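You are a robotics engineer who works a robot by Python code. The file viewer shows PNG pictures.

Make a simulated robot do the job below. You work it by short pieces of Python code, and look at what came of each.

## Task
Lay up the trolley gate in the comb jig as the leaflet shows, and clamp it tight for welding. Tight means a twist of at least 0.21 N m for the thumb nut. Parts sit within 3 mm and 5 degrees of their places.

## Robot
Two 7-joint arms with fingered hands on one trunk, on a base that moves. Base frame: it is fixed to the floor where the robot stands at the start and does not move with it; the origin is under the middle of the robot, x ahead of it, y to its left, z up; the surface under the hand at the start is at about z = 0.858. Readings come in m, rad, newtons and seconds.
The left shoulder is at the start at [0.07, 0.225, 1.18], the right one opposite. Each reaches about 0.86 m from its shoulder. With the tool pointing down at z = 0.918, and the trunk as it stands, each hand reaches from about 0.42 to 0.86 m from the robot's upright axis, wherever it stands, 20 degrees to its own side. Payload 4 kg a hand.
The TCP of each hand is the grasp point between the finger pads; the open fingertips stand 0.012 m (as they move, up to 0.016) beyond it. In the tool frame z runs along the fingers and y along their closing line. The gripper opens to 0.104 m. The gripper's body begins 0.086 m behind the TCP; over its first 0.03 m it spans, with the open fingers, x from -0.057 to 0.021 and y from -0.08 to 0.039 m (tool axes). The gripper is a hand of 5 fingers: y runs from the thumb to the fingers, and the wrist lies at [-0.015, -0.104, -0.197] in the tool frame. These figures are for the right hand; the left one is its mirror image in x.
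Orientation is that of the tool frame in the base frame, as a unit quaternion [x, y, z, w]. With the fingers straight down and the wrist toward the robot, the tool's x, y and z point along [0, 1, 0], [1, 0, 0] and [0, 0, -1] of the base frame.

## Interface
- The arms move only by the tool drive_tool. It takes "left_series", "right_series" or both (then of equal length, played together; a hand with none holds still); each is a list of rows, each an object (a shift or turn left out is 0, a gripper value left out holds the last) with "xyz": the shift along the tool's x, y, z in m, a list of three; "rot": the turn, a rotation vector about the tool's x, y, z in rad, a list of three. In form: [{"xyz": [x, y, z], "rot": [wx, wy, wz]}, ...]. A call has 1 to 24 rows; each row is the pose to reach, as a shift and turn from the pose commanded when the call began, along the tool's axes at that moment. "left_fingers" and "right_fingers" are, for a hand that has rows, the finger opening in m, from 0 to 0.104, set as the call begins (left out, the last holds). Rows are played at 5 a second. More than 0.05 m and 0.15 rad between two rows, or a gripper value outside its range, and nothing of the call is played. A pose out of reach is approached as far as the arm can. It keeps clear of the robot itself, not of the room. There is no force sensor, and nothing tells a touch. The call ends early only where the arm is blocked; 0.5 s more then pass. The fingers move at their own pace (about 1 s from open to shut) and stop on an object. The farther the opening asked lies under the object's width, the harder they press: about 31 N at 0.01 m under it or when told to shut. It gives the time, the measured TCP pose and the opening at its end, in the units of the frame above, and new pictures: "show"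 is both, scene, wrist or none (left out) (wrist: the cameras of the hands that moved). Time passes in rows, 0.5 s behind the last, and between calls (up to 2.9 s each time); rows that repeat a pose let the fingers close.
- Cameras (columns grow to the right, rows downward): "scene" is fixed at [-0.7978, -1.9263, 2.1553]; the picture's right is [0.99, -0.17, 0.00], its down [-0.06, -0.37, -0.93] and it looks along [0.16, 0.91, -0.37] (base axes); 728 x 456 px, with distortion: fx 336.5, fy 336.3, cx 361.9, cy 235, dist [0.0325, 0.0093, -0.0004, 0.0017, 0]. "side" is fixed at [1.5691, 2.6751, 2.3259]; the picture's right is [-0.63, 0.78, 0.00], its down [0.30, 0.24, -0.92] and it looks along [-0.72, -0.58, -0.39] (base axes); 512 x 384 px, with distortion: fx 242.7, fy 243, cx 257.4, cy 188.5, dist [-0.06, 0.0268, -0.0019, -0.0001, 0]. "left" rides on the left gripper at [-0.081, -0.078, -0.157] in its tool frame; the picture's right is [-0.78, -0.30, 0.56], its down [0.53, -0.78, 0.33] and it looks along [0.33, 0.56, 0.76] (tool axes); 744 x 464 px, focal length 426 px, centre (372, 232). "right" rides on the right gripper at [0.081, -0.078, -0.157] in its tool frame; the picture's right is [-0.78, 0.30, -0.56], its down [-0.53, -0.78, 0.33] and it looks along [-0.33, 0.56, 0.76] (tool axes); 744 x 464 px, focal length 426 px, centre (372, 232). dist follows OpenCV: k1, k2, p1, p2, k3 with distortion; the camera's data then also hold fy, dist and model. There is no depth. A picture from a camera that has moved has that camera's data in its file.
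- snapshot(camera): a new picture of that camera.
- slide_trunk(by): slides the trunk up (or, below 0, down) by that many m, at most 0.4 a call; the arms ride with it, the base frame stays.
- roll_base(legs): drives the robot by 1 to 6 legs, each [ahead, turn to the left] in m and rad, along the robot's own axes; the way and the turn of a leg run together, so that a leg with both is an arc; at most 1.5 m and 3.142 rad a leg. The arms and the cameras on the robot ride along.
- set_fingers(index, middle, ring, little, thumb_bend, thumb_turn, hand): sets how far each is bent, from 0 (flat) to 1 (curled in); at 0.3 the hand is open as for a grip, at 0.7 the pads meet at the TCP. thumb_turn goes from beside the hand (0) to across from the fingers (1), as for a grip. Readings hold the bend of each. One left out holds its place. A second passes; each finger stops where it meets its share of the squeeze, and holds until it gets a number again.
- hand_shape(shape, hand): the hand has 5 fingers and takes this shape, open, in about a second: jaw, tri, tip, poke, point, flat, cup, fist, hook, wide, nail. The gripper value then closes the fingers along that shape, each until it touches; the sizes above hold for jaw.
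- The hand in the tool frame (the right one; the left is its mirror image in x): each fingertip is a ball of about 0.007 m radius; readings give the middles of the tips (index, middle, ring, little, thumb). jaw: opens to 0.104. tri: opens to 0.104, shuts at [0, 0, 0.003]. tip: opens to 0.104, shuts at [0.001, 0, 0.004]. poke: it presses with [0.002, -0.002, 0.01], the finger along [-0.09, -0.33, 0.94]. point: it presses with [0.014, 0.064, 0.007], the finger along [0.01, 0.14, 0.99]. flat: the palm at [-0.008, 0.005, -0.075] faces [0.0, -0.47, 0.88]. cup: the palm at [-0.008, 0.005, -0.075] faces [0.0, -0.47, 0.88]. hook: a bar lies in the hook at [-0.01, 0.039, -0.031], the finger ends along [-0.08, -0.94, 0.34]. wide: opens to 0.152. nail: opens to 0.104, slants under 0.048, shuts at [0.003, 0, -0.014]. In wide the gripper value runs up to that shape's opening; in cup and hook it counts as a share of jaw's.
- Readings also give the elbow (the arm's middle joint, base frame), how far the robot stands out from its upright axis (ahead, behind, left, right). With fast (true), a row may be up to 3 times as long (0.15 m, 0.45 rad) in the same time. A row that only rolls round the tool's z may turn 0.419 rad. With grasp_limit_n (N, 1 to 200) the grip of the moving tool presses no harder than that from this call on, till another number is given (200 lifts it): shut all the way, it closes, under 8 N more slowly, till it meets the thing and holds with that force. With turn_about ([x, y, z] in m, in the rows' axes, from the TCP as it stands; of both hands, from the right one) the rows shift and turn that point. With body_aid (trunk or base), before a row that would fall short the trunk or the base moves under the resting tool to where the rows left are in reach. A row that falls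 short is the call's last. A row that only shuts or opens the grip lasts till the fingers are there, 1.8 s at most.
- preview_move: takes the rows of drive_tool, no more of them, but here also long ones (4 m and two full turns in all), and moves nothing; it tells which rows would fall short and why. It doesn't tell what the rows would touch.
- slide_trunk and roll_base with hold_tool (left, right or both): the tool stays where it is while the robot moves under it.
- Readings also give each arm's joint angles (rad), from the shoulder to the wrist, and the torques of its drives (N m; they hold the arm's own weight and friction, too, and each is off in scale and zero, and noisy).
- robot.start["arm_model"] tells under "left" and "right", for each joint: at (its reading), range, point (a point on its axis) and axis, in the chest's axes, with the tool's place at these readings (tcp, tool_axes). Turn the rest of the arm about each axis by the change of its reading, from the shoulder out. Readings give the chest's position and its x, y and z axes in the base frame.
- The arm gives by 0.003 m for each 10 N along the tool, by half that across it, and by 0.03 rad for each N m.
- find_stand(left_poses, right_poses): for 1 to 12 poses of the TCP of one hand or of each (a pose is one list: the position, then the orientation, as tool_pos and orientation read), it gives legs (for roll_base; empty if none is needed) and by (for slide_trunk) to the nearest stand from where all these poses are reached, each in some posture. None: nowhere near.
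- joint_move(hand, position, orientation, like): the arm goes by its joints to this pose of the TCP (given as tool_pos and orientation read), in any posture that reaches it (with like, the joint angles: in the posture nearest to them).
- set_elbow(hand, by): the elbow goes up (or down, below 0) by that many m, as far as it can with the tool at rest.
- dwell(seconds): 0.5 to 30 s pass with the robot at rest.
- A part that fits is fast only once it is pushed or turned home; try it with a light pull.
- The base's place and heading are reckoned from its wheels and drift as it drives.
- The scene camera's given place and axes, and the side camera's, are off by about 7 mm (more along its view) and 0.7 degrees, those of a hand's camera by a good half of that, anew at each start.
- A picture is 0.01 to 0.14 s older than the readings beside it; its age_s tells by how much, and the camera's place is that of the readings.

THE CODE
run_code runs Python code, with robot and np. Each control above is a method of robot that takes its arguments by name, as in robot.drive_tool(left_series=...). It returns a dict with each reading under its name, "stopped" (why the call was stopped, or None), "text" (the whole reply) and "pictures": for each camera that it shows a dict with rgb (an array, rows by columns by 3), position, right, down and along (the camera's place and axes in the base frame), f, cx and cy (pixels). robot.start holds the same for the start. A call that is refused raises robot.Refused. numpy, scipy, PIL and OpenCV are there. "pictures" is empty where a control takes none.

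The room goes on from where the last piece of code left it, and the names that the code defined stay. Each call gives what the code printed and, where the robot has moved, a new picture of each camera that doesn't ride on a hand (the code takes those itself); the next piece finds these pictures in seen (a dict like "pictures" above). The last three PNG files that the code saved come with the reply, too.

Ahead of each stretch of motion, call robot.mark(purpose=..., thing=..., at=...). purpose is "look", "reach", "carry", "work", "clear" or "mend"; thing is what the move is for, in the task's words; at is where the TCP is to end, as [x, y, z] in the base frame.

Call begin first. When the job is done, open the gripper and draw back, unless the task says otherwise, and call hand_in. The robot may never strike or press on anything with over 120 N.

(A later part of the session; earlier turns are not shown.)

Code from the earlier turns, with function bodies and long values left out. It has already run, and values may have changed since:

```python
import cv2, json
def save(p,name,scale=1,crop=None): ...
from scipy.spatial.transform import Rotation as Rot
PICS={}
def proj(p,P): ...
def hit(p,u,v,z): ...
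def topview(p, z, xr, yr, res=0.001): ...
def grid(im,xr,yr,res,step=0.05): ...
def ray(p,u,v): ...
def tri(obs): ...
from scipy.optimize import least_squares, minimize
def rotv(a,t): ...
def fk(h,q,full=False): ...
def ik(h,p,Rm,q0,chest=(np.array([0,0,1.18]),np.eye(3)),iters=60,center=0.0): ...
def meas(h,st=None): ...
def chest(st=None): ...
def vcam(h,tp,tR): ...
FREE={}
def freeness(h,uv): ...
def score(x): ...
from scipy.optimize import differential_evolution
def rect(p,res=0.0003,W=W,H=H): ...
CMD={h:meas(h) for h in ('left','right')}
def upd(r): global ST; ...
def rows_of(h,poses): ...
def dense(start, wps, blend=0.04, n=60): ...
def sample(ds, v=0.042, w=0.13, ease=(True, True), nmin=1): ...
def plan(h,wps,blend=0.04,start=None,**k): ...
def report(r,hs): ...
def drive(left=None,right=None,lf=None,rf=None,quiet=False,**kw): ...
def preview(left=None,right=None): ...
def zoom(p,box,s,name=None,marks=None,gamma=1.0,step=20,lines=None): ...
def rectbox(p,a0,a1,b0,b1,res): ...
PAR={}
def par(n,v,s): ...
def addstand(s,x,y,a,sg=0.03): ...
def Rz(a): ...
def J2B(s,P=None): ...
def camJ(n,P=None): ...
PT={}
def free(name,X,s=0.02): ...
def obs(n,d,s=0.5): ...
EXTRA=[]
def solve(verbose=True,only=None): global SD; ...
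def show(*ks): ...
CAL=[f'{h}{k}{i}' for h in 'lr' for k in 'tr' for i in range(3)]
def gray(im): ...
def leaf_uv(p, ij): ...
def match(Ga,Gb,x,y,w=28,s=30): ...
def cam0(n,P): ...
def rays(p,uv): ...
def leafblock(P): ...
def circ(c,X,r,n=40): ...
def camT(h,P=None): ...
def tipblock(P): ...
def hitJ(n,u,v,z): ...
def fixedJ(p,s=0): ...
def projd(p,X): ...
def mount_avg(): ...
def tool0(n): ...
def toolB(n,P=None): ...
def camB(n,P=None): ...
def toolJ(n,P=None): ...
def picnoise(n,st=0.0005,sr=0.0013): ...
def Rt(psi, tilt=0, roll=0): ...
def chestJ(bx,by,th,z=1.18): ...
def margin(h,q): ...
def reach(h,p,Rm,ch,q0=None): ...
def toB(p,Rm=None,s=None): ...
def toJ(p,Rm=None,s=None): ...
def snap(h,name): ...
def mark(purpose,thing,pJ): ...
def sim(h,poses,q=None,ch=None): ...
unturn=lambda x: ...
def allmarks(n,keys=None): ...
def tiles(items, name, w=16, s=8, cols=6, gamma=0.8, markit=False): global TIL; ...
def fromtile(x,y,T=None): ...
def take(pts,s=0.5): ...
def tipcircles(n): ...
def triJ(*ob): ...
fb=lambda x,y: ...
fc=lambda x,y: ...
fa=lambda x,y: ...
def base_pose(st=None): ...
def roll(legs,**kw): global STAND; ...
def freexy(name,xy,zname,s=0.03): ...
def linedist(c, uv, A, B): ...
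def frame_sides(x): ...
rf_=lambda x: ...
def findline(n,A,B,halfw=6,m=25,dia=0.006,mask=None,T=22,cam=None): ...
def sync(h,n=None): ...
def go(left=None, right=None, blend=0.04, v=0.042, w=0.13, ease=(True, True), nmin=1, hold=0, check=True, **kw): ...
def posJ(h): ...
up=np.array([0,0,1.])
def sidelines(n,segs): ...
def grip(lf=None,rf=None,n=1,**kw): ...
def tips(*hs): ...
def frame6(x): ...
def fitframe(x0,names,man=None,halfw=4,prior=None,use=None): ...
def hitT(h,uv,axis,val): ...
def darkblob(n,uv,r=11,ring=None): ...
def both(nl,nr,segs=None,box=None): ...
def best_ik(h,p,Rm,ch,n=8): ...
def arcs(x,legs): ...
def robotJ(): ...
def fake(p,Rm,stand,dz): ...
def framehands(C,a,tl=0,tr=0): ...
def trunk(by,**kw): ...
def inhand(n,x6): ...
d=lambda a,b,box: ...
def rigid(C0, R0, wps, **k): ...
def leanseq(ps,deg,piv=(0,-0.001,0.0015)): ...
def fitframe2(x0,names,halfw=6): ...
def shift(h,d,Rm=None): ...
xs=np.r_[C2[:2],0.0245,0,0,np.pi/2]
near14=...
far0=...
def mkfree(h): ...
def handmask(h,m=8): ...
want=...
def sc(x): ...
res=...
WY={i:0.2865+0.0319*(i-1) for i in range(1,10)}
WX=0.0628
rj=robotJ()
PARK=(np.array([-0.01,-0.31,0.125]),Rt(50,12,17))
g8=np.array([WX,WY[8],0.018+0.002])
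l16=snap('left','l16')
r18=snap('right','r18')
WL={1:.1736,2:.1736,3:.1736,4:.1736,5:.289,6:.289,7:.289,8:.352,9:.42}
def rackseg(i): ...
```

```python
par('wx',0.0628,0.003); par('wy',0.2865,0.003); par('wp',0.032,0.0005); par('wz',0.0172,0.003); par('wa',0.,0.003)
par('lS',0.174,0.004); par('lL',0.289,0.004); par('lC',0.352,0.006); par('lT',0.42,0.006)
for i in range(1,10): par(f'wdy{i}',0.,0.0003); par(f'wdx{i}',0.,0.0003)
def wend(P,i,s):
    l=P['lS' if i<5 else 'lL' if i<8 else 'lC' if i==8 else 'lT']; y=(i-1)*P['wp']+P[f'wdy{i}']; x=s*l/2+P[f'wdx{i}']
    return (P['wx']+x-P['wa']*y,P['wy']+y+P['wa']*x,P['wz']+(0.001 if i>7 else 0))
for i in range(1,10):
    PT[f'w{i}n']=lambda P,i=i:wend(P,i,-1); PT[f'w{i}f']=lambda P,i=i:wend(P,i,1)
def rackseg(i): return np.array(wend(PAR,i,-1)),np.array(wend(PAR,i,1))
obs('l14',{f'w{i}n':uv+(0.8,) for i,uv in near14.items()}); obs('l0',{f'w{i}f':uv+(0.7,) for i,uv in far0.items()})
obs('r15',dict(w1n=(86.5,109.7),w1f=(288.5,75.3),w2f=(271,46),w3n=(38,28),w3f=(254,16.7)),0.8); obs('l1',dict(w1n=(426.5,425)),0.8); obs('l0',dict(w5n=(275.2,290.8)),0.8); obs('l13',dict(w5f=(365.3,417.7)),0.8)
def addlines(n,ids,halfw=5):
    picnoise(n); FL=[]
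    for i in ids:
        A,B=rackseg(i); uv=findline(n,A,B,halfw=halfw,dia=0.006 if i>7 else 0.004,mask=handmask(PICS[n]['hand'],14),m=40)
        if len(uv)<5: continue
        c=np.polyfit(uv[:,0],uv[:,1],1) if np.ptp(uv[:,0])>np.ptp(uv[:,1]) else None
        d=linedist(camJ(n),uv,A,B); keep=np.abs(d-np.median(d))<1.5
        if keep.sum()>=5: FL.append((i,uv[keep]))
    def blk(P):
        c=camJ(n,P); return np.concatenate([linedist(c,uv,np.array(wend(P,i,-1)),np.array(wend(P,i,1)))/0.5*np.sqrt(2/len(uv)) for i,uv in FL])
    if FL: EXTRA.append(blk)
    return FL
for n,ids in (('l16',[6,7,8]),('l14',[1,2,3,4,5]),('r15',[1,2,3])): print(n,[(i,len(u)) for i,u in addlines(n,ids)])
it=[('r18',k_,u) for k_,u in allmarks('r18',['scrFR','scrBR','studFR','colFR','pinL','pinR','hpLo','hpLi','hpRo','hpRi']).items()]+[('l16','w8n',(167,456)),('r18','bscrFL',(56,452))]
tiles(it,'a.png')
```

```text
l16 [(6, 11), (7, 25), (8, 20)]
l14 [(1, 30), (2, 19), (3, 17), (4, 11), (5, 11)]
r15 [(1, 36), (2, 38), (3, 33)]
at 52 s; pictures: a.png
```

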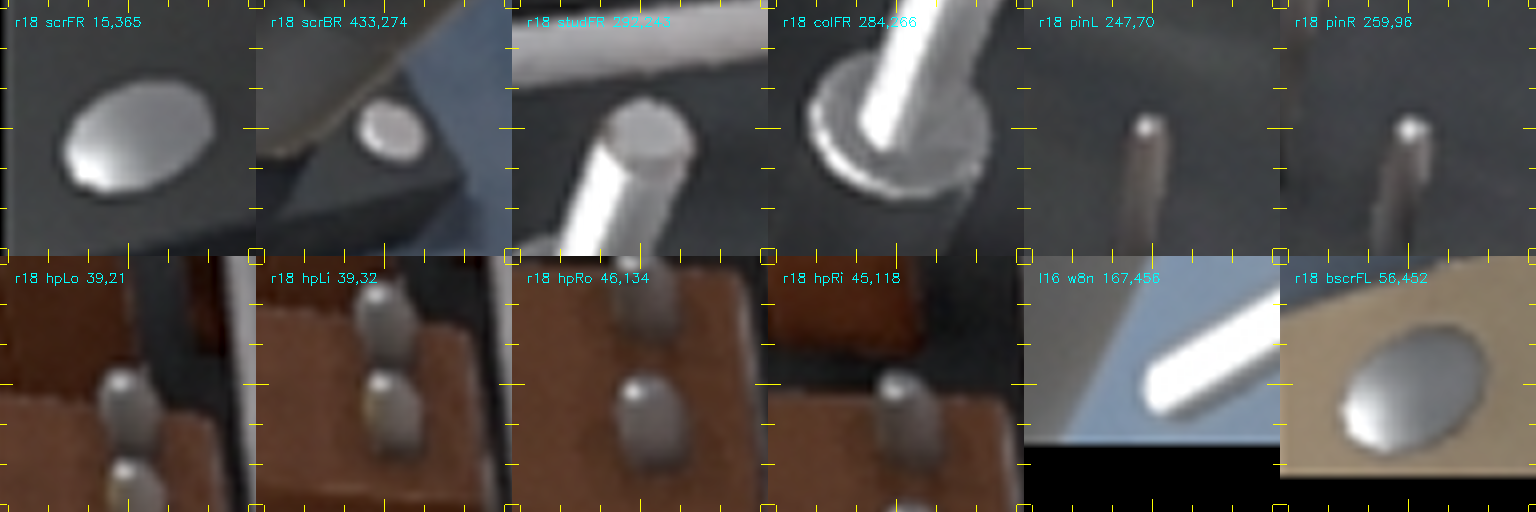

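```python
take([(139,136,0.7),(391,129),(649,133),(899,123,0.7),(1151,124),(1413,127),(126,378,0.7),(387,379,0.7),(644,384,0.7),(902,379,0.7),(1160,390,0.8)])
solve(['l16','r18','l14','l0','r15']); show('jx2','jy2','ja2','jz','wx','wy','wp','wz','wa','lS','lL','lC','lT','wdy8','wdx8'); show(*CAL)
A,B=rackseg(8); g8=(A+B)/2+0.002*up; print(g8,toolJ('l16')[0])
sync('left','l16')
go(left=[(g8,Rt(90+np.degrees(PAR['wa'])))],v=0.012,check=False)
grip(lf=0,grasp_limit_n=6); tips('left')
l17=snap('left','l17'); print(toolJ('l17')[0])
zoom(l17,(100,0,744,464),2.3,'a.png',lines=sidelines('l17',[rackseg(i) for i in WY]),gamma=0.8,step=50);
```

```text
l0 n 26 rms 0.49 []
r15 n 16 rms 0.49 []
l14 n 16 rms 0.5 []
r18 n 10 rms 0.33 []
l16 n 1 rms 0.59 []
jx2=640.7±0.4, jy2=73.3±0.3, ja2=-261.9±1.0, jz=867.1±0.7, wx=62.7±0.4, wy=286.5±0.4, wp=32.0±0.1, wz=16.5±0.7, wa=-0.0±1.3, lS=174.1±0.6, lL=289.3±0.8, lC=351.0±1.5, lT=420.6±1.8, wdy8=0.2±0.2, wdx8=0.1±0.3
lt0=1.5±0.4, lt1=-0.7±0.4, lt2=5.7±0.6, lr0=4.9±1.3, lr1=12.3±1.3, lr2=1.1±1.1, rt0=-0.3±0.4, rt1=-2.5±0.4, rt2=0.5±0.6, rr0=5.5±1.1, rr1=5.8±1.1, rr2=4.3±0.9
[0.0627 0.5104 0.0195] [0.0626 0.5088 0.0434]
left t 52.4 pos [0.8339 0.5497 0.8881] err mm [ 0.4 -0.3  1.5] rot err [-0.004  0.003 -0.001] gap 0.0139 q [1.133, 0.77, -1.543, 1.061, 0.805, -1.419, 2.028] stopped None
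left t 53.8 pos [0.833  0.5495 0.8865] err mm [-0.5 -0.5 -0.1] rot err [-0.004  0.003 -0.001] gap 0.0014 q [1.131, 0.77, -1.543, 1.061, 0.803, -1.417, 2.032] stopped None
left 0.0014 [[-8.7, 7.7, 3.5], [8.9, 7.9, 3.2], [0.0, -9.5, 3.1]] [0.68, 0.69, 0.98, 0.98, 0.7, 1.0]
[0.0619 0.5102 0.0188]
at 54 s; pictures: scene, side, a.png
```

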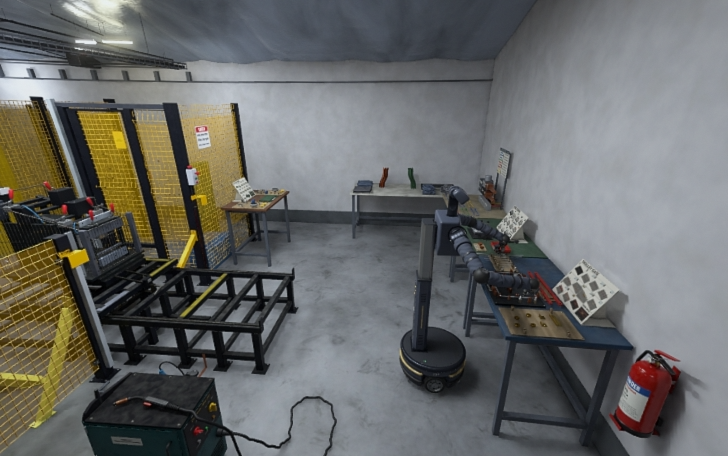

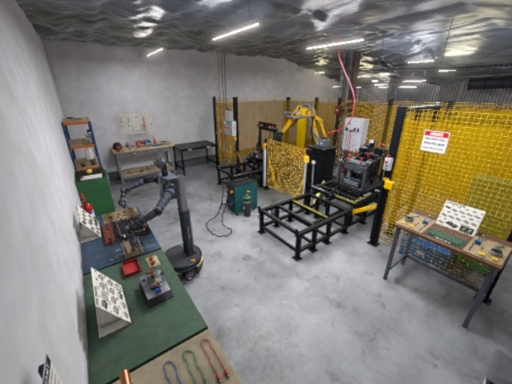

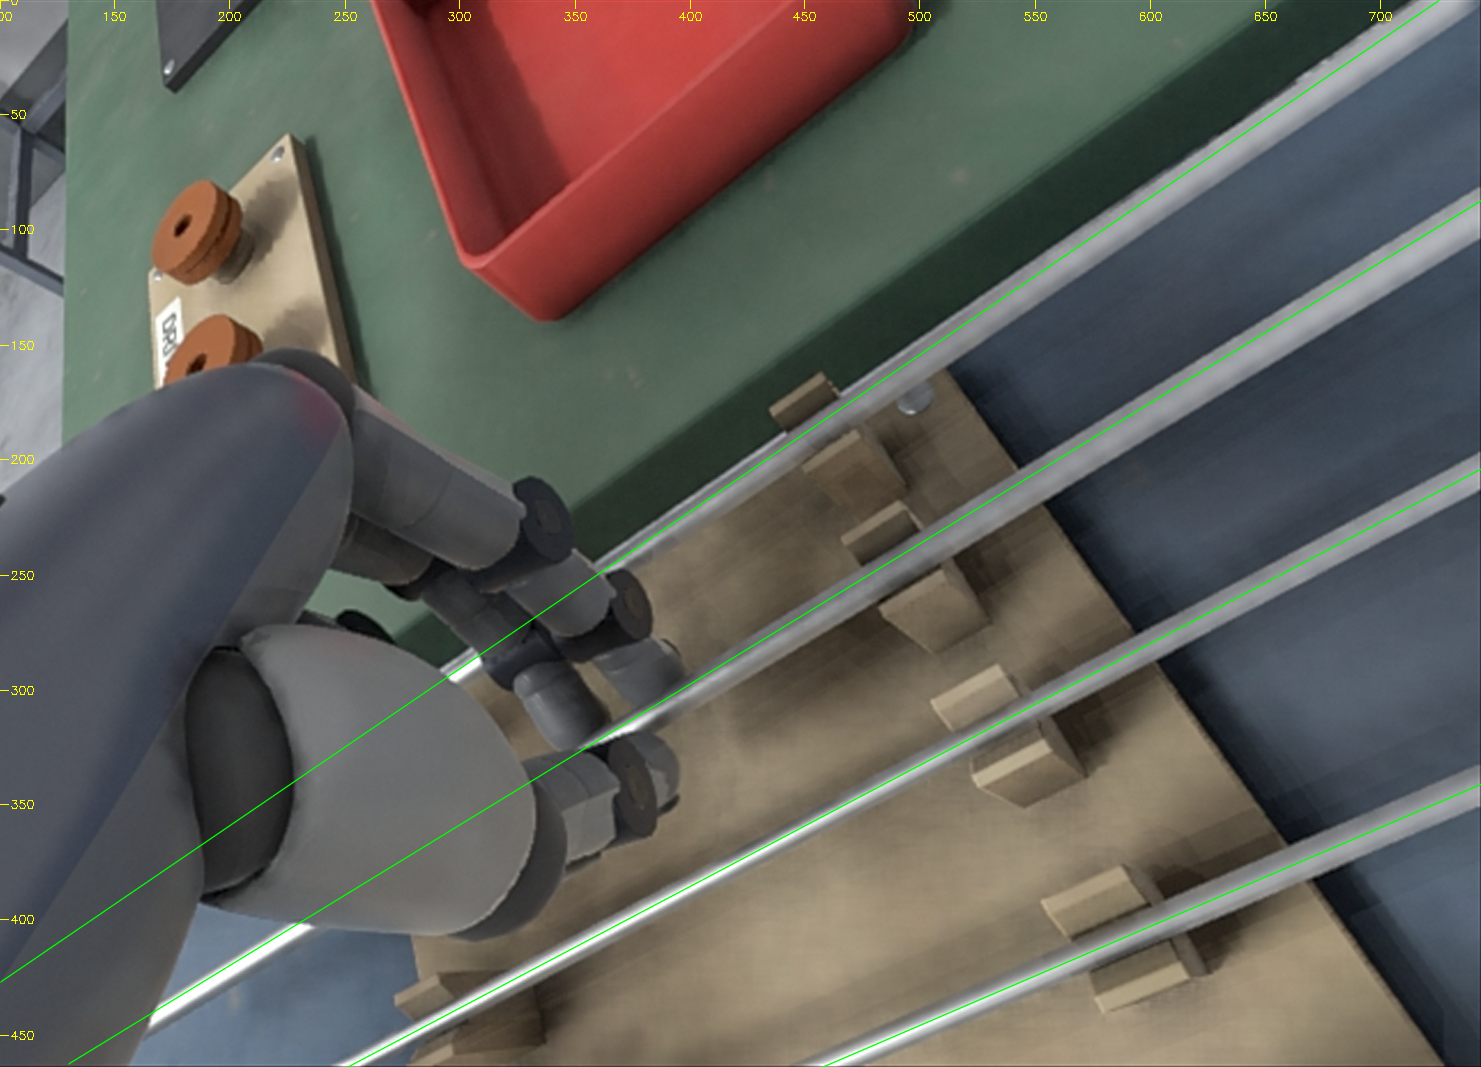

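```python
X0=0.0028
s8=np.array([X0,0,0.0245+0.002])
mark('carry','cross wire',s8)
sync('left','l17')
go(left=[(g8+[0,0,0.02],Rt(90)),(g8+[0,-0.03,0.08],Rt(85)),(s8+[0,0.03,0.07],Rt(0)),(s8+0.016*up,Rt(0))],blend=[0.012,0.03,0.03]); tips('left')
l18=snap('left','l18'); r19=snap('right','r19'); print(toolJ('l18')[0])
seg=[(np.array([X0,-0.176,0.0405]),np.array([X0,0.176,0.0405]))]
zoom(l18,(0,0,744,464),2.1,'a.png',marks=list(allmarks('l18').values()),lines=sidelines('l18',seg),gamma=0.8,step=50)
zoom(r19,(0,0,450,320),3.4,'b.png',lines=sidelines('r19',seg),gamma=0.8,step=50);
```

```text
left t 57.7 pos [0.6448 0.0736 0.909 ] err mm [ 1.4  1.  -0.6] rot err [-0.002 -0.001  0.008] gap 0.0011 q [1.197, 0.227, -1.772, 1.63, 0.51, -1.311, 1.639] stopped None
left 0.0011 [[-9.4, 7.1, 3.8], [8.9, 7.9, 3.2], [0.0, -9.5, 3.1]] [0.69, 0.69, 1.0, 1.0, 0.7, 1.0]
[0.0042 0.0012 0.0419]
at 58 s; pictures: scene, side, a.png, b.png
```

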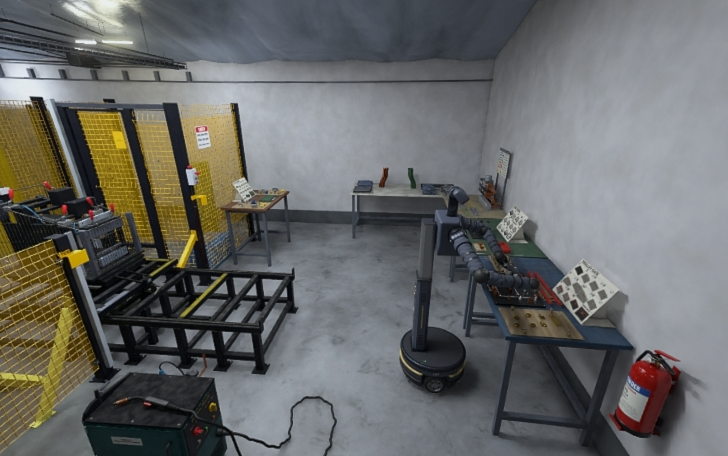

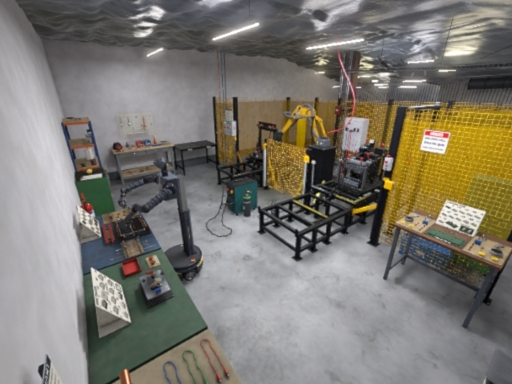

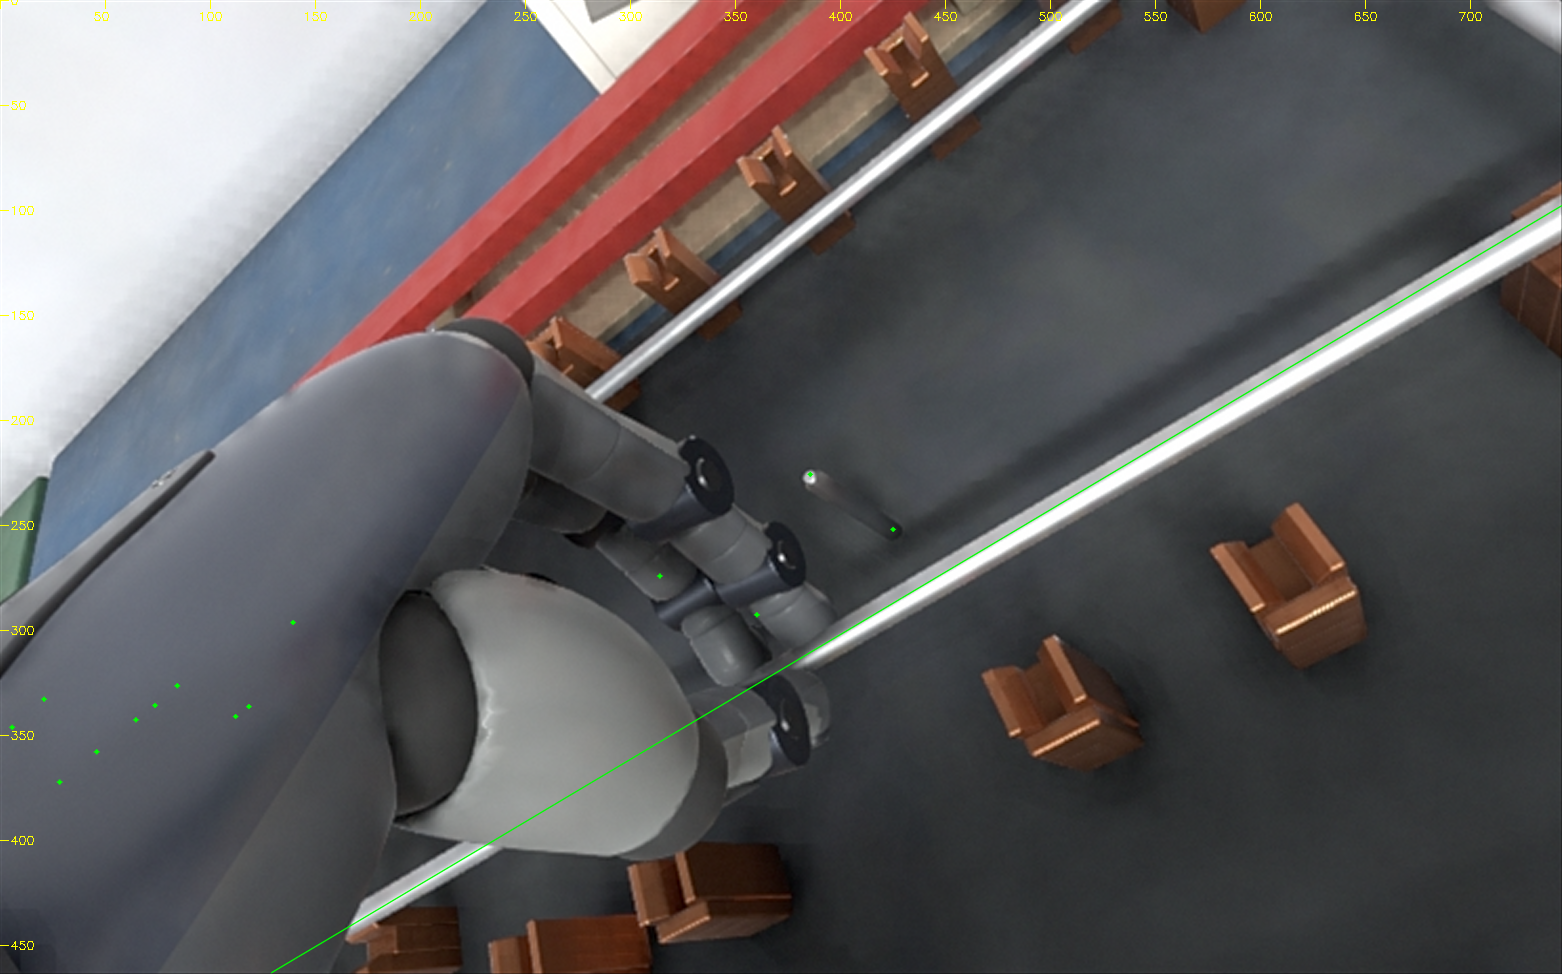

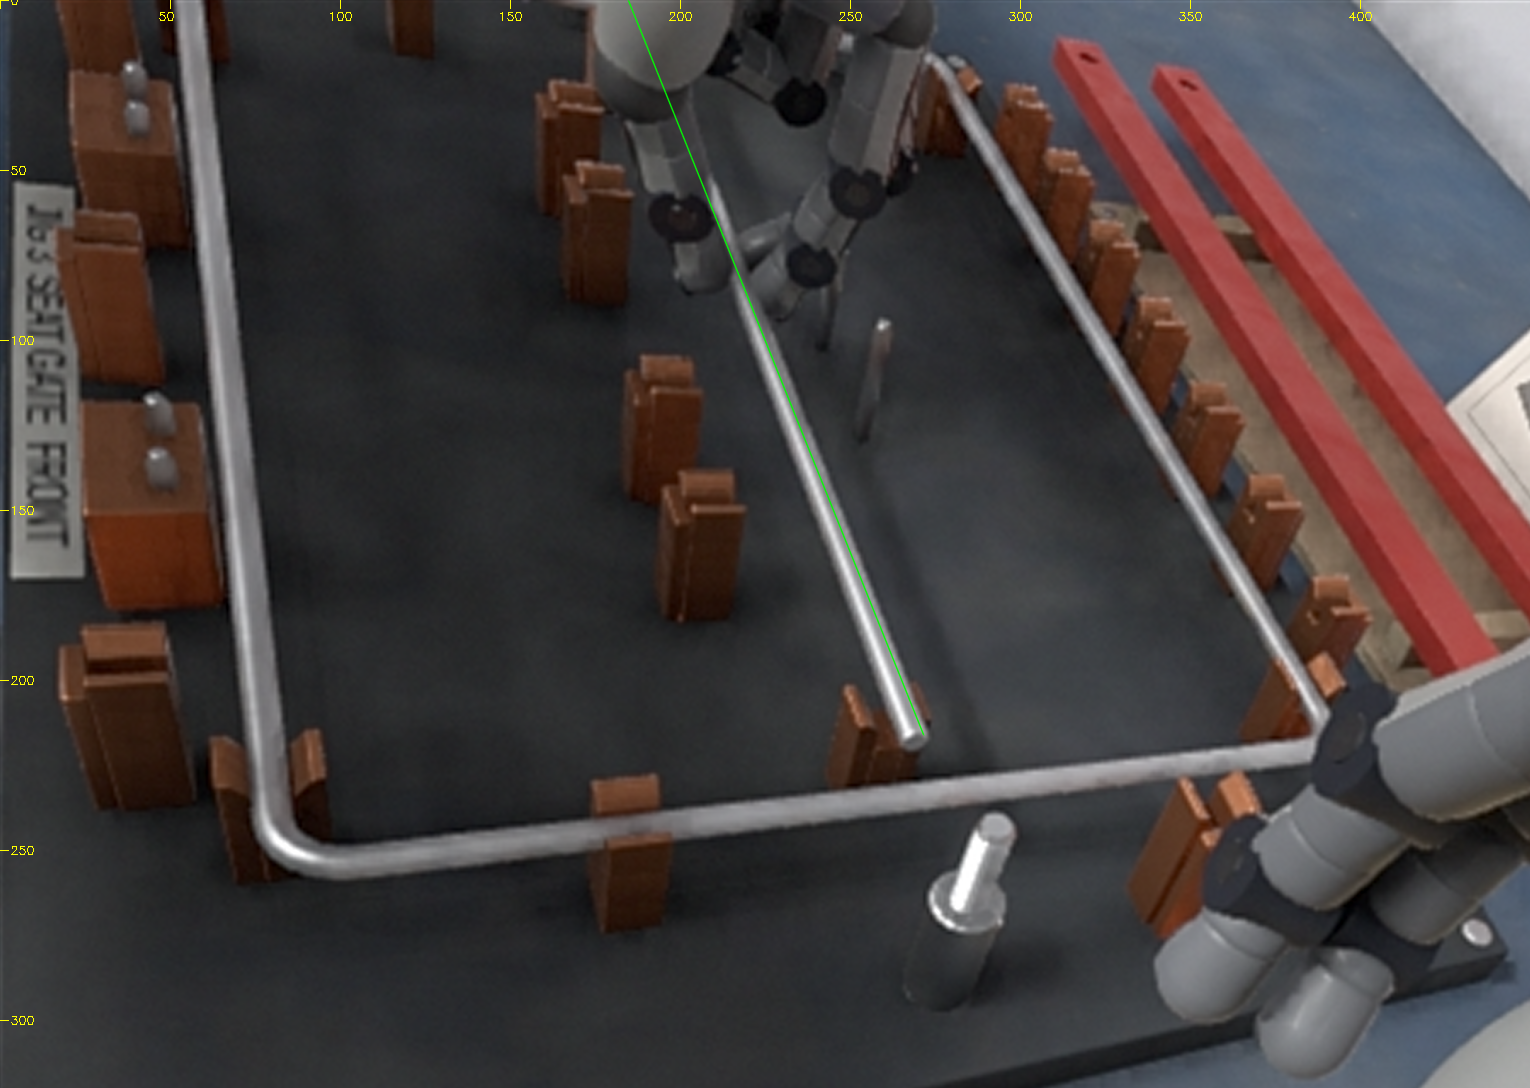

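```python
def camstatic(n,ref):
    c=dict(camJ(ref)); c['rgb']=PICS[n]['rgb']; return c
def projline_pts(n,cam,A,B,dia,halfw,mask,t0=0,t1=1,m=30):
    return findline(n,A+(B-A)*t0,A+(B-A)*t1,halfw=halfw,dia=dia,mask=mask,m=m,cam=cam)
def camfrom(h,tp,tR):
    c=camT(h); M=tR@np.stack([c['right'],c['down'],c['along']],1)
    return dict(position=tp+tR@c['position'],right=M[:,0],down=M[:,1],along=M[:,2],f=c['f'],cx=c['cx'],cy=c['cy'])
FRJ=lambda:frame6(np.r_[X0,0,0.0245,0,0,np.pi/2])
def fitwire(nl,nr,camR,Lw,dia,x0=0.0,sx=0.001,endsL=None,endsR=None,ptsL=None,rrange=(0.02,0.47),frame=True,zin=0.002,lrange=(0.01,0.99),verbose=True,hw=7):
    """wire in the left hand: unknown hand pose (6) and in-hand centre (3) + two tilts. ends: {sign along tool x: uv}"""
    tp0,tR0=toolJ(nl)
    def model(x):
        tR=Rot.from_rotvec(x[3:6]).as_matrix()@tR0; tp=tp0+x[:3]
        C=tp+tR@x[6:9]; d=tR@np.array([1,x[9],x[10]]); d/=np.linalg.norm(d)
        return tp,tR,C-d*Lw/2,C+d*Lw/2
    xp=np.r_[np.zeros(6),x0,-0.0005,zin,0,0]; sg=np.r_[[0.0008]*3,[0.0018]*3,sx,0.001,0.001,0.03,0.03]; x=xp.copy()
    for it_ in range(2):
        tp,tR,A,B=model(x); cl=camfrom('left',tp,tR)
        uL=projline_pts(nl,cl,A,B,dia,hw if it_==0 else 3,handmask('left',10),*lrange,m=40)
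        uR=np.zeros((0,2)) if camR is None else np.vstack([projline_pts(nr,camR,A,B,dia,hw if it_==0 else 3,handmask('right',10),*rr_,m=20) for rr_ in (rrange if isinstance(rrange,list) else [rrange])])
        FLs=[(s_,findline(nl,*s_,halfw=5,mask=handmask('left',14),cam=cl)) for s_ in FRJ()] if frame else []
        FLs=[f for f in FLs if len(f[1])>3]
        def rr(x):
            tp,tR,A,B=model(x); cl=camfrom('left',tp,tR); e=[(x-xp)/sg]
            if len(uL): e.append(linedist(cl,uL,A,B)/0.5*np.sqrt(3/len(uL)))
            if len(uR): e.append(linedist(camR,uR,A,B)/0.5*np.sqrt(3/len(uR)))
            for s_,uv in FLs: e.append(linedist(cl,uv,*s_)/0.9*np.sqrt(2/len(uv)))
            for c_,en in ((cl,endsL),(camR,endsR)):
                for k_,uv in (en or {}).items(): e.append((proj(c_,A if k_<0 else B)-uv)/0.7)
            for X,uv in (ptsL or []): e.append((proj(cl,np.array(X))-uv)/0.8)
            return np.concatenate(e)
        s=least_squares(rr,x,x_scale=sg,loss='soft_l1',f_scale=1.0); x=s.x
    tp,tR,A,B=model(x); Cov=np.linalg.inv(s.jac.T@s.jac)
    Jm=np.array([(np.r_[model(x+1e-6*np.eye(11)[i])[2:]]-np.r_[A,B])/1e-6 for i in range(11)]).T; sd=np.sqrt(np.diag(Jm@Cov@Jm.T))
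    if verbose:
        cl=camfrom('left',tp,tR)
        print('n',len(uL),len(uR),[len(f[1]) for f in FLs],'res L',np.median(np.abs(linedist(cl,uL,A,B))).round(2) if len(uL) else None,'R',np.median(np.abs(linedist(camR,uR,A,B))).round(2) if len(uR) else None,'cost',round(s.cost,1))
        print('hand corr',(x[:6]*1000).round(1),'in hand',(x[6:]*1000).round(1)); print('A',(A*1000).round(1),'B',(B*1000).round(1),'C',((A+B)*500).round(1),'sd',(sd*1000).round(1))
    return dict(tp=tp,tR=tR,A=A,B=B,x=x,uL=uL,uR=uR,cl=camfrom('left',tp,tR))
camR=camstatic('r19','r18')
tiles([('r19','end',(268,217)),('l18','pin',(386,227))],'a.png',w=12,s=14,cols=2)
Wf=fitwire('l18','r19',camR,0.352,0.006,x0=-0.0009,endsR={-1:(268.6,217.6)},ptsL=[(PT['pinR'](PAR),(385.7,227))])
```

```text
n 19 20 [10] res L 0.15 R 0.39 cost 8.9
hand corr [ 0.6 -0.2  0.3  0.3 -0.2 -0.7] in hand [-0.9 -1.4  2.3 15.2  0.1]
A [   1.8 -175.9   39.9] B [  4.9 176.1  39.7] C [ 3.4  0.1 39.8] sd [0.8 1.  1.5 1.4 1.1 2.6]
at 58 s; pictures: a.png
```

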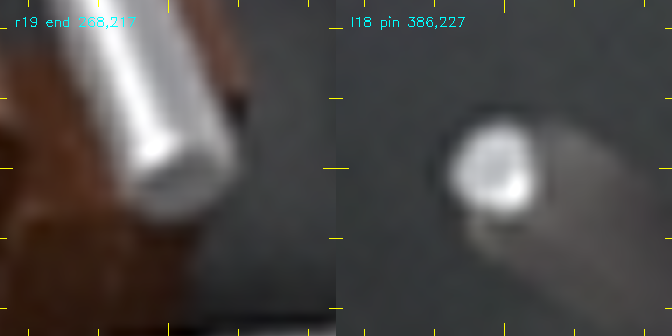

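```python
def wiremove(Wf,Ct,dt,level=0.7):
    A,B=Wf['A'],Wf['B']; C=(A+B)/2; d=(B-A)/np.linalg.norm(B-A); dt=np.array(dt,float)*np.sign(d@dt)
    w=np.cross(d,dt); w[:2]*=level; dR=Rot.from_rotvec(w).as_matrix()
    tp_new=Ct+dR@(Wf['tp']-C); p,Rm=toJ(*CMD['left'])
    print('move',((tp_new-Wf['tp'])*1000).round(1),'turn',w.round(4))
    return p+tp_new-Wf['tp'],dR@Rm
pt,Rt_=wiremove(Wf,np.array([X0,0,0.0245]),[0,1,0])
go(left=[(pt+0.009*up,Rt_),(pt,Rt_)],v=0.006,blend=0.003,check=False); tips('left')
l19=snap('left','l19'); r20=snap('right','r20'); print(toolJ('l19')[0])
seg=[(np.array([X0,-0.176,0.0245]),np.array([X0,0.176,0.0245]))]
zoom(l19,(0,0,744,464),2.1,'a.png',lines=sidelines('l19',seg),gamma=0.8,step=50)
zoom(r20,(200,150,340,280),7,'b.png',lines=sidelines('r18',seg),gamma=0.8,step=20);
```

```text
move [ -0.6  -0.1 -15.3] turn [ 0.0004 -0.      0.009 ]
left t 58.6 pos [0.6455 0.0719 0.896 ] err mm [ 2.6 -0.7  1.7] rot err [ 0.002 -0.003  0.005] gap 0.0011 q [1.169, 0.213, -1.78, 1.595, 0.483, -1.295, 1.649] stopped None
left 0.0011 [[-9.4, 7.1, 3.8], [8.9, 7.9, 3.2], [0.0, -9.5, 3.1]] [0.69, 0.7, 1.0, 1.0, 0.7, 1.0]
[0.0042 0.0001 0.0279]
at 59 s; pictures: scene, side, a.png, b.png
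```

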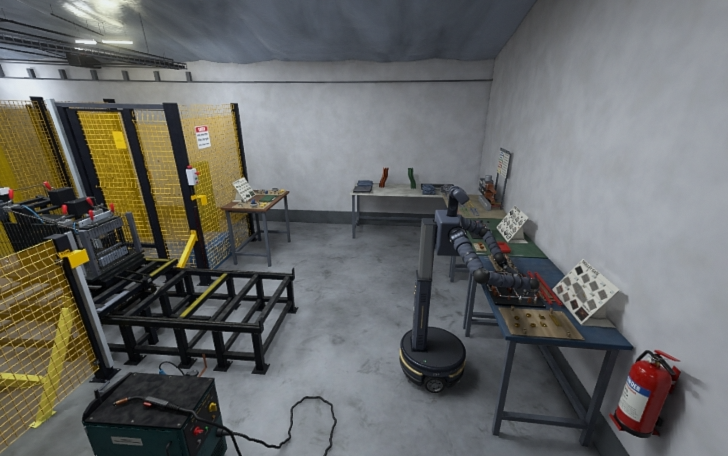

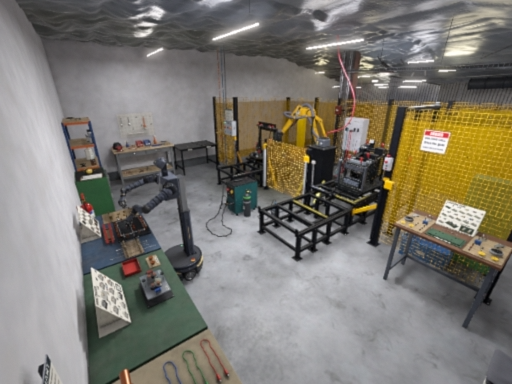

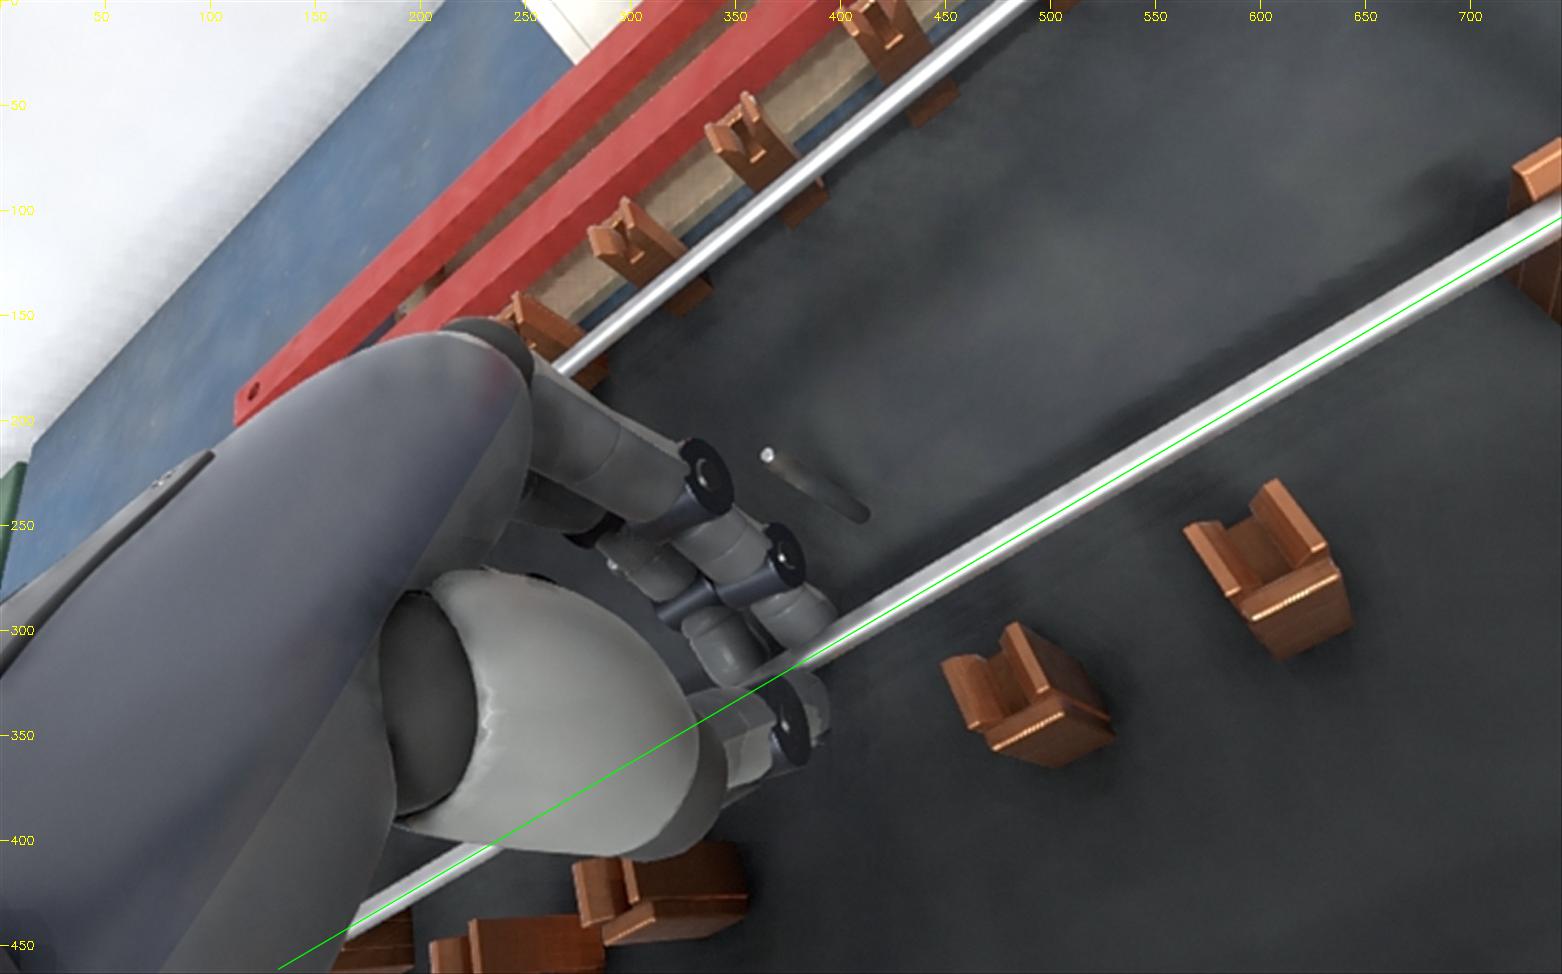

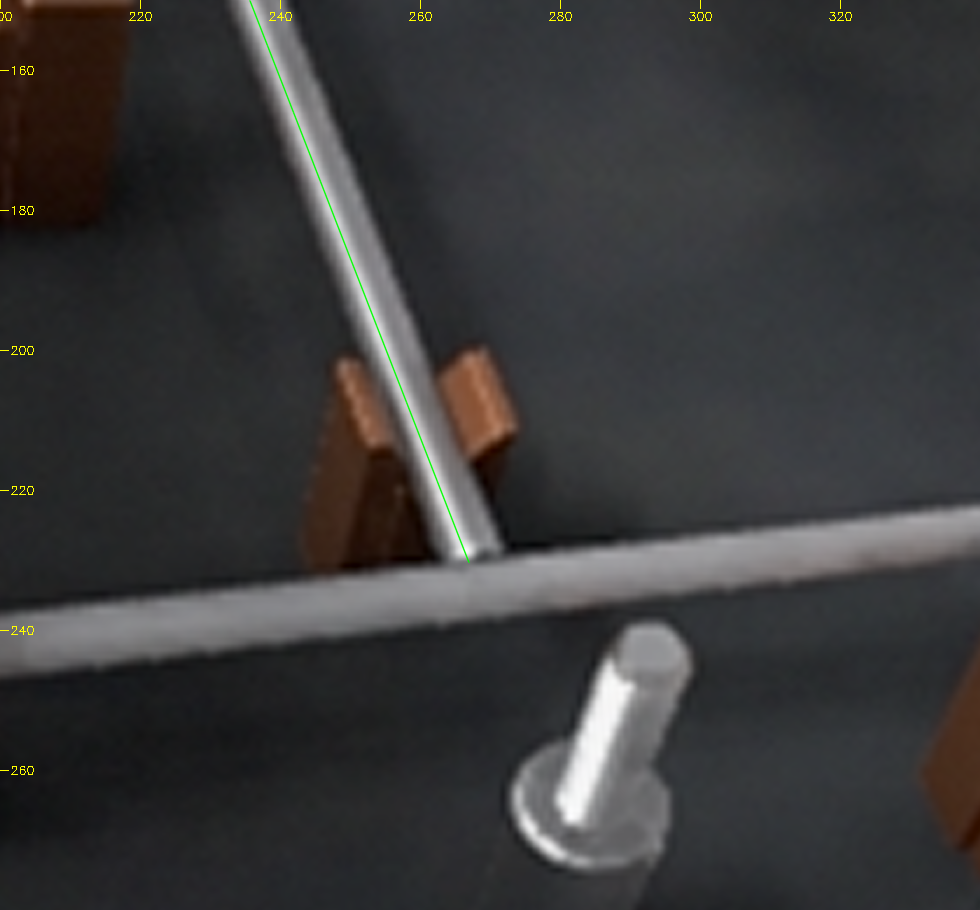

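```python
mark('clear','cross wire',[X0,0,0.08])
grip(lf=0.014,quiet=True); tips('left')
r21=snap('right','r21'); zoom(r21,(150,0,340,280),4,'b.png',lines=sidelines('r18',seg),gamma=0.8,step=20)
rj=robotJ()
for z in (1.16,1.2,1.24,1.28):
    ch=chestJ(rj[0],rj[1],np.degrees(rj[2]),z)
    for tl in (0,-6):
        print(z,tl,[float(round(reach('left',[WX,WY[i],0.02],Rt(-90,tl),ch)[0],2)) for i in (1,5,7)],[float(round(reach('left',[x,y,zz],Rt(-90,tl),ch)[0],2)) for x,y,zz in ((0,-0.135,0.032),(0,-0.135,0.08),(0,0.135,0.08),(0.06,-0.09,0.032))])
    print('  tabs',[float(round(reach('right',[-0.142,y,0.045],Rt(0,tl),ch)[0],2)) for y in (0.068,-0.068) for tl in (0,-10)],'bar',[float(round(reach(h,[0.26,0,0.012],Rt(0,tl),ch)[0],2)) for h in ('left','right') for tl in (0,10)])
```

```text
left 0.0121 [[-9.3, 13.8, 4.4], [8.5, 14.1, 3.6], [0.4, -14.9, 3.1]] [0.64, 0.65, 0.96, 0.97, 0.65, 1.0]
1.16 0 [0.41, 0.26, 0.19] [0.37, 0.36, 0.5, 0.38]
1.16 -6 [0.4, 0.28, 0.23] [0.31, 0.31, 0.45, 0.33]
  tabs [0.09, 0.11, -1.0, 0.08] bar [-1.01, 0.2, 0.28, 0.43]
1.2 0 [0.46, 0.31, 0.09] [0.36, 0.37, 0.55, 0.37]
1.2 -6 [0.46, 0.34, 0.29] [0.31, 0.31, 0.51, 0.32]
  tabs [0.04, 0.08, 0.02, 0.05] bar [-1.02, 0.13, 0.16, 0.41]
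1.24 0 [0.51, 0.37, -1.0] [0.35, 0.36, 0.61, 0.35]
1.24 -6 [0.52, 0.4, 0.2] [0.3, 0.31, 0.56, 0.3]
  tabs [0.01, 0.02, 0.08, 0.13] bar [-1.03, -1.01, -1.0, 0.37]
1.28 0 [0.56, 0.3, -1.02] [0.34, 0.36, 0.66, 0.32]
1.28 -6 [0.57, 0.45, -0.13] [0.28, 0.3, 0.62, 0.27]
  tabs [0.13, 0.1, 0.16, 0.22] bar [-1.04, -1.02, -1.02, 0.2]
at 60 s; pictures: scene, side, b.png
```

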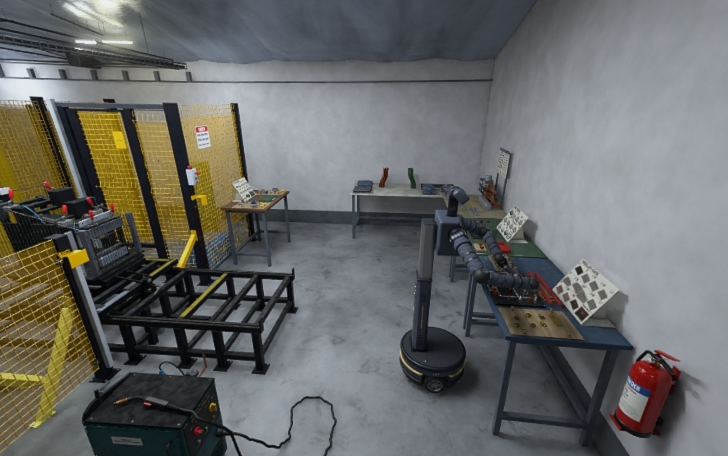

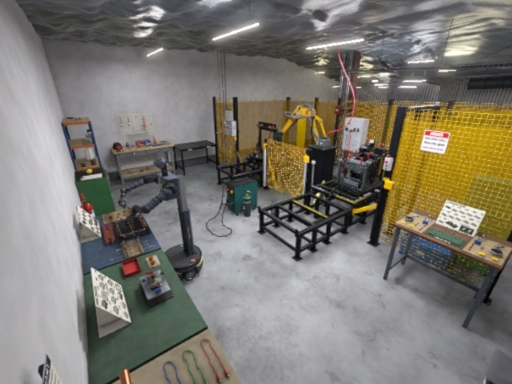

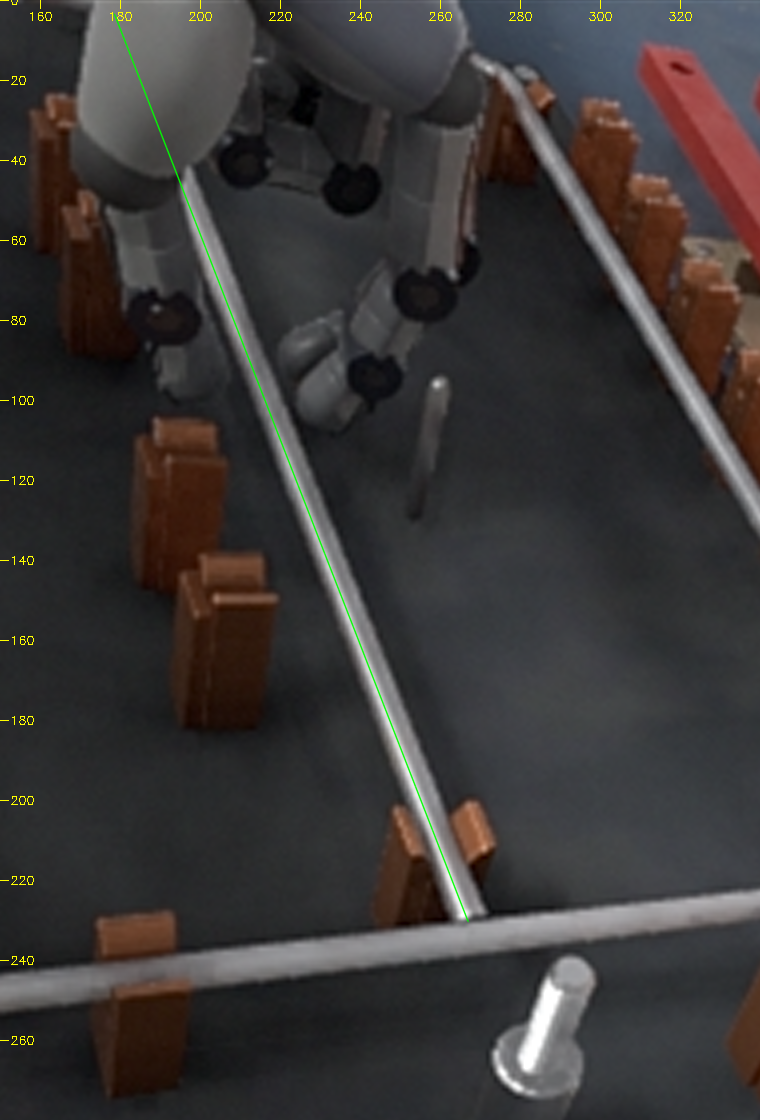

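```python
ch=chestJ(rj[0],rj[1],np.degrees(rj[2]),1.313)
for tl in (-4,-8):
    print(tl,[ (i,reach('left',[WX-0.028,WY[i],0.0185],Rt(-90,tl),ch)[1][3].round(2),float(round(reach('left',[WX-0.028,WY[i],0.0185],Rt(-90,tl),ch)[0],2))) for i in (5,6,7)])
    for i in (7,):
        print(preview(left=[toB([0,0,0.1],Rt(0)),toB([WX-0.028,WY[i],0.09],Rt(-90,tl)),toB([WX-0.028,WY[i],0.0185],Rt(-90,tl)),toB([-0.025,-0.135,0.08],Rt(-90,tl)),toB([-0.025,-0.135,0.03],Rt(-90,tl))])[:300])
```

```text
-4 [(5, np.float64(0.78), 0.5), (6, np.float64(0.63), 0.38), (7, np.float64(0.37), 0.12)]
every row is in reach
left fingertips at the last pose, as now bent (base frame): [[0.572, -0.061, 0.891], [0.589, -0.066, 0.891], [0.609, -0.054, 0.954], [0.619, -0.056, 0.96], [0.588, -0.036, 0.895]]
-8 [(5, np.float64(0.86), 0.53), (6, np.float64(0.73), 0.48), (7, np.float64(0.54), 0.29)]
every row is in reach
left fingertips at the last pose, as now bent (base frame): [[0.572, -0.061, 0.89], [0.589, -0.065, 0.891], [0.608, -0.058, 0.954], [0.618, -0.061, 0.96], [0.588, -0.036, 0.896]]
at 60 s; pictures: scene, side
```

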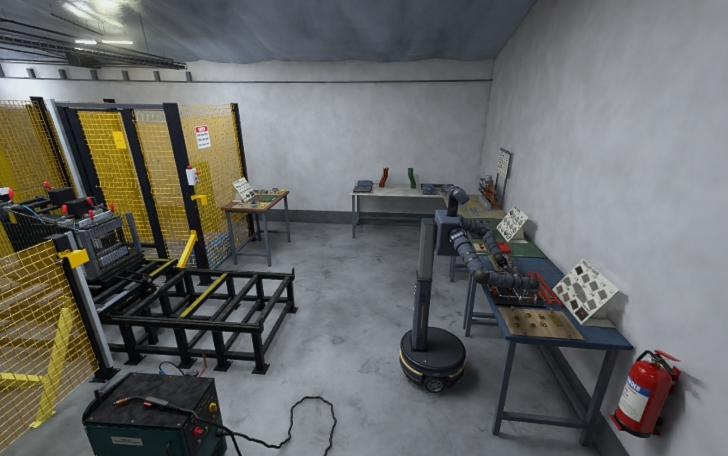

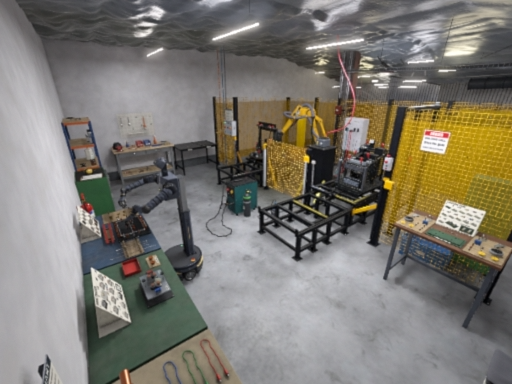

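```python
RW=Rt(-90,-6)
def grasp_of(i,off):
    A,B=rackseg(i); return (A+B)/2+[off,0,0]-RW@[0,0,0.0022]
def to_rack(i,off,name,thing,gap=0.014):
    g=grasp_of(i,off); mark('reach',thing,g)
    p,Rm=toJ(*CMD['left'])
    go(left=[(p+[0,0,0.06],Rm),(g+[0,-0.02,0.07],RW),(g+0.018*up,RW)],blend=0.03,lf=None)
    snap('left',name)
    zoom(PICS[name],(100,0,744,464),2.3,'a.png',marks=list(allmarks(name).values()),lines=sidelines(name,[rackseg(j) for j in RACK]),gamma=0.8,step=50); print(toolJ(name)[0],g)
RACK=[1,2,3,4,5,6,7,9]
sync('left','l19')
to_rack(5,-0.028,'l20','long wire')
r22=snap('right','r22'); zoom(r22,(130,0,340,280),4,'b.png',lines=sidelines('r18',seg),gamma=0.8,step=20);
```

```text
left t 63.9 pos [0.7808 0.4635 0.9049] err mm [-0.5 -0.5  1.1] rot err [ 0.002 -0.001 -0.001] gap 0.0121 q [1.265, 0.831, -1.728, 0.887, 2.239, -1.197, -1.782] stopped None
[0.0341 0.4131 0.037 ] [0.0346 0.4138 0.0187]
at 64 s; pictures: scene, side, a.png, b.png
```

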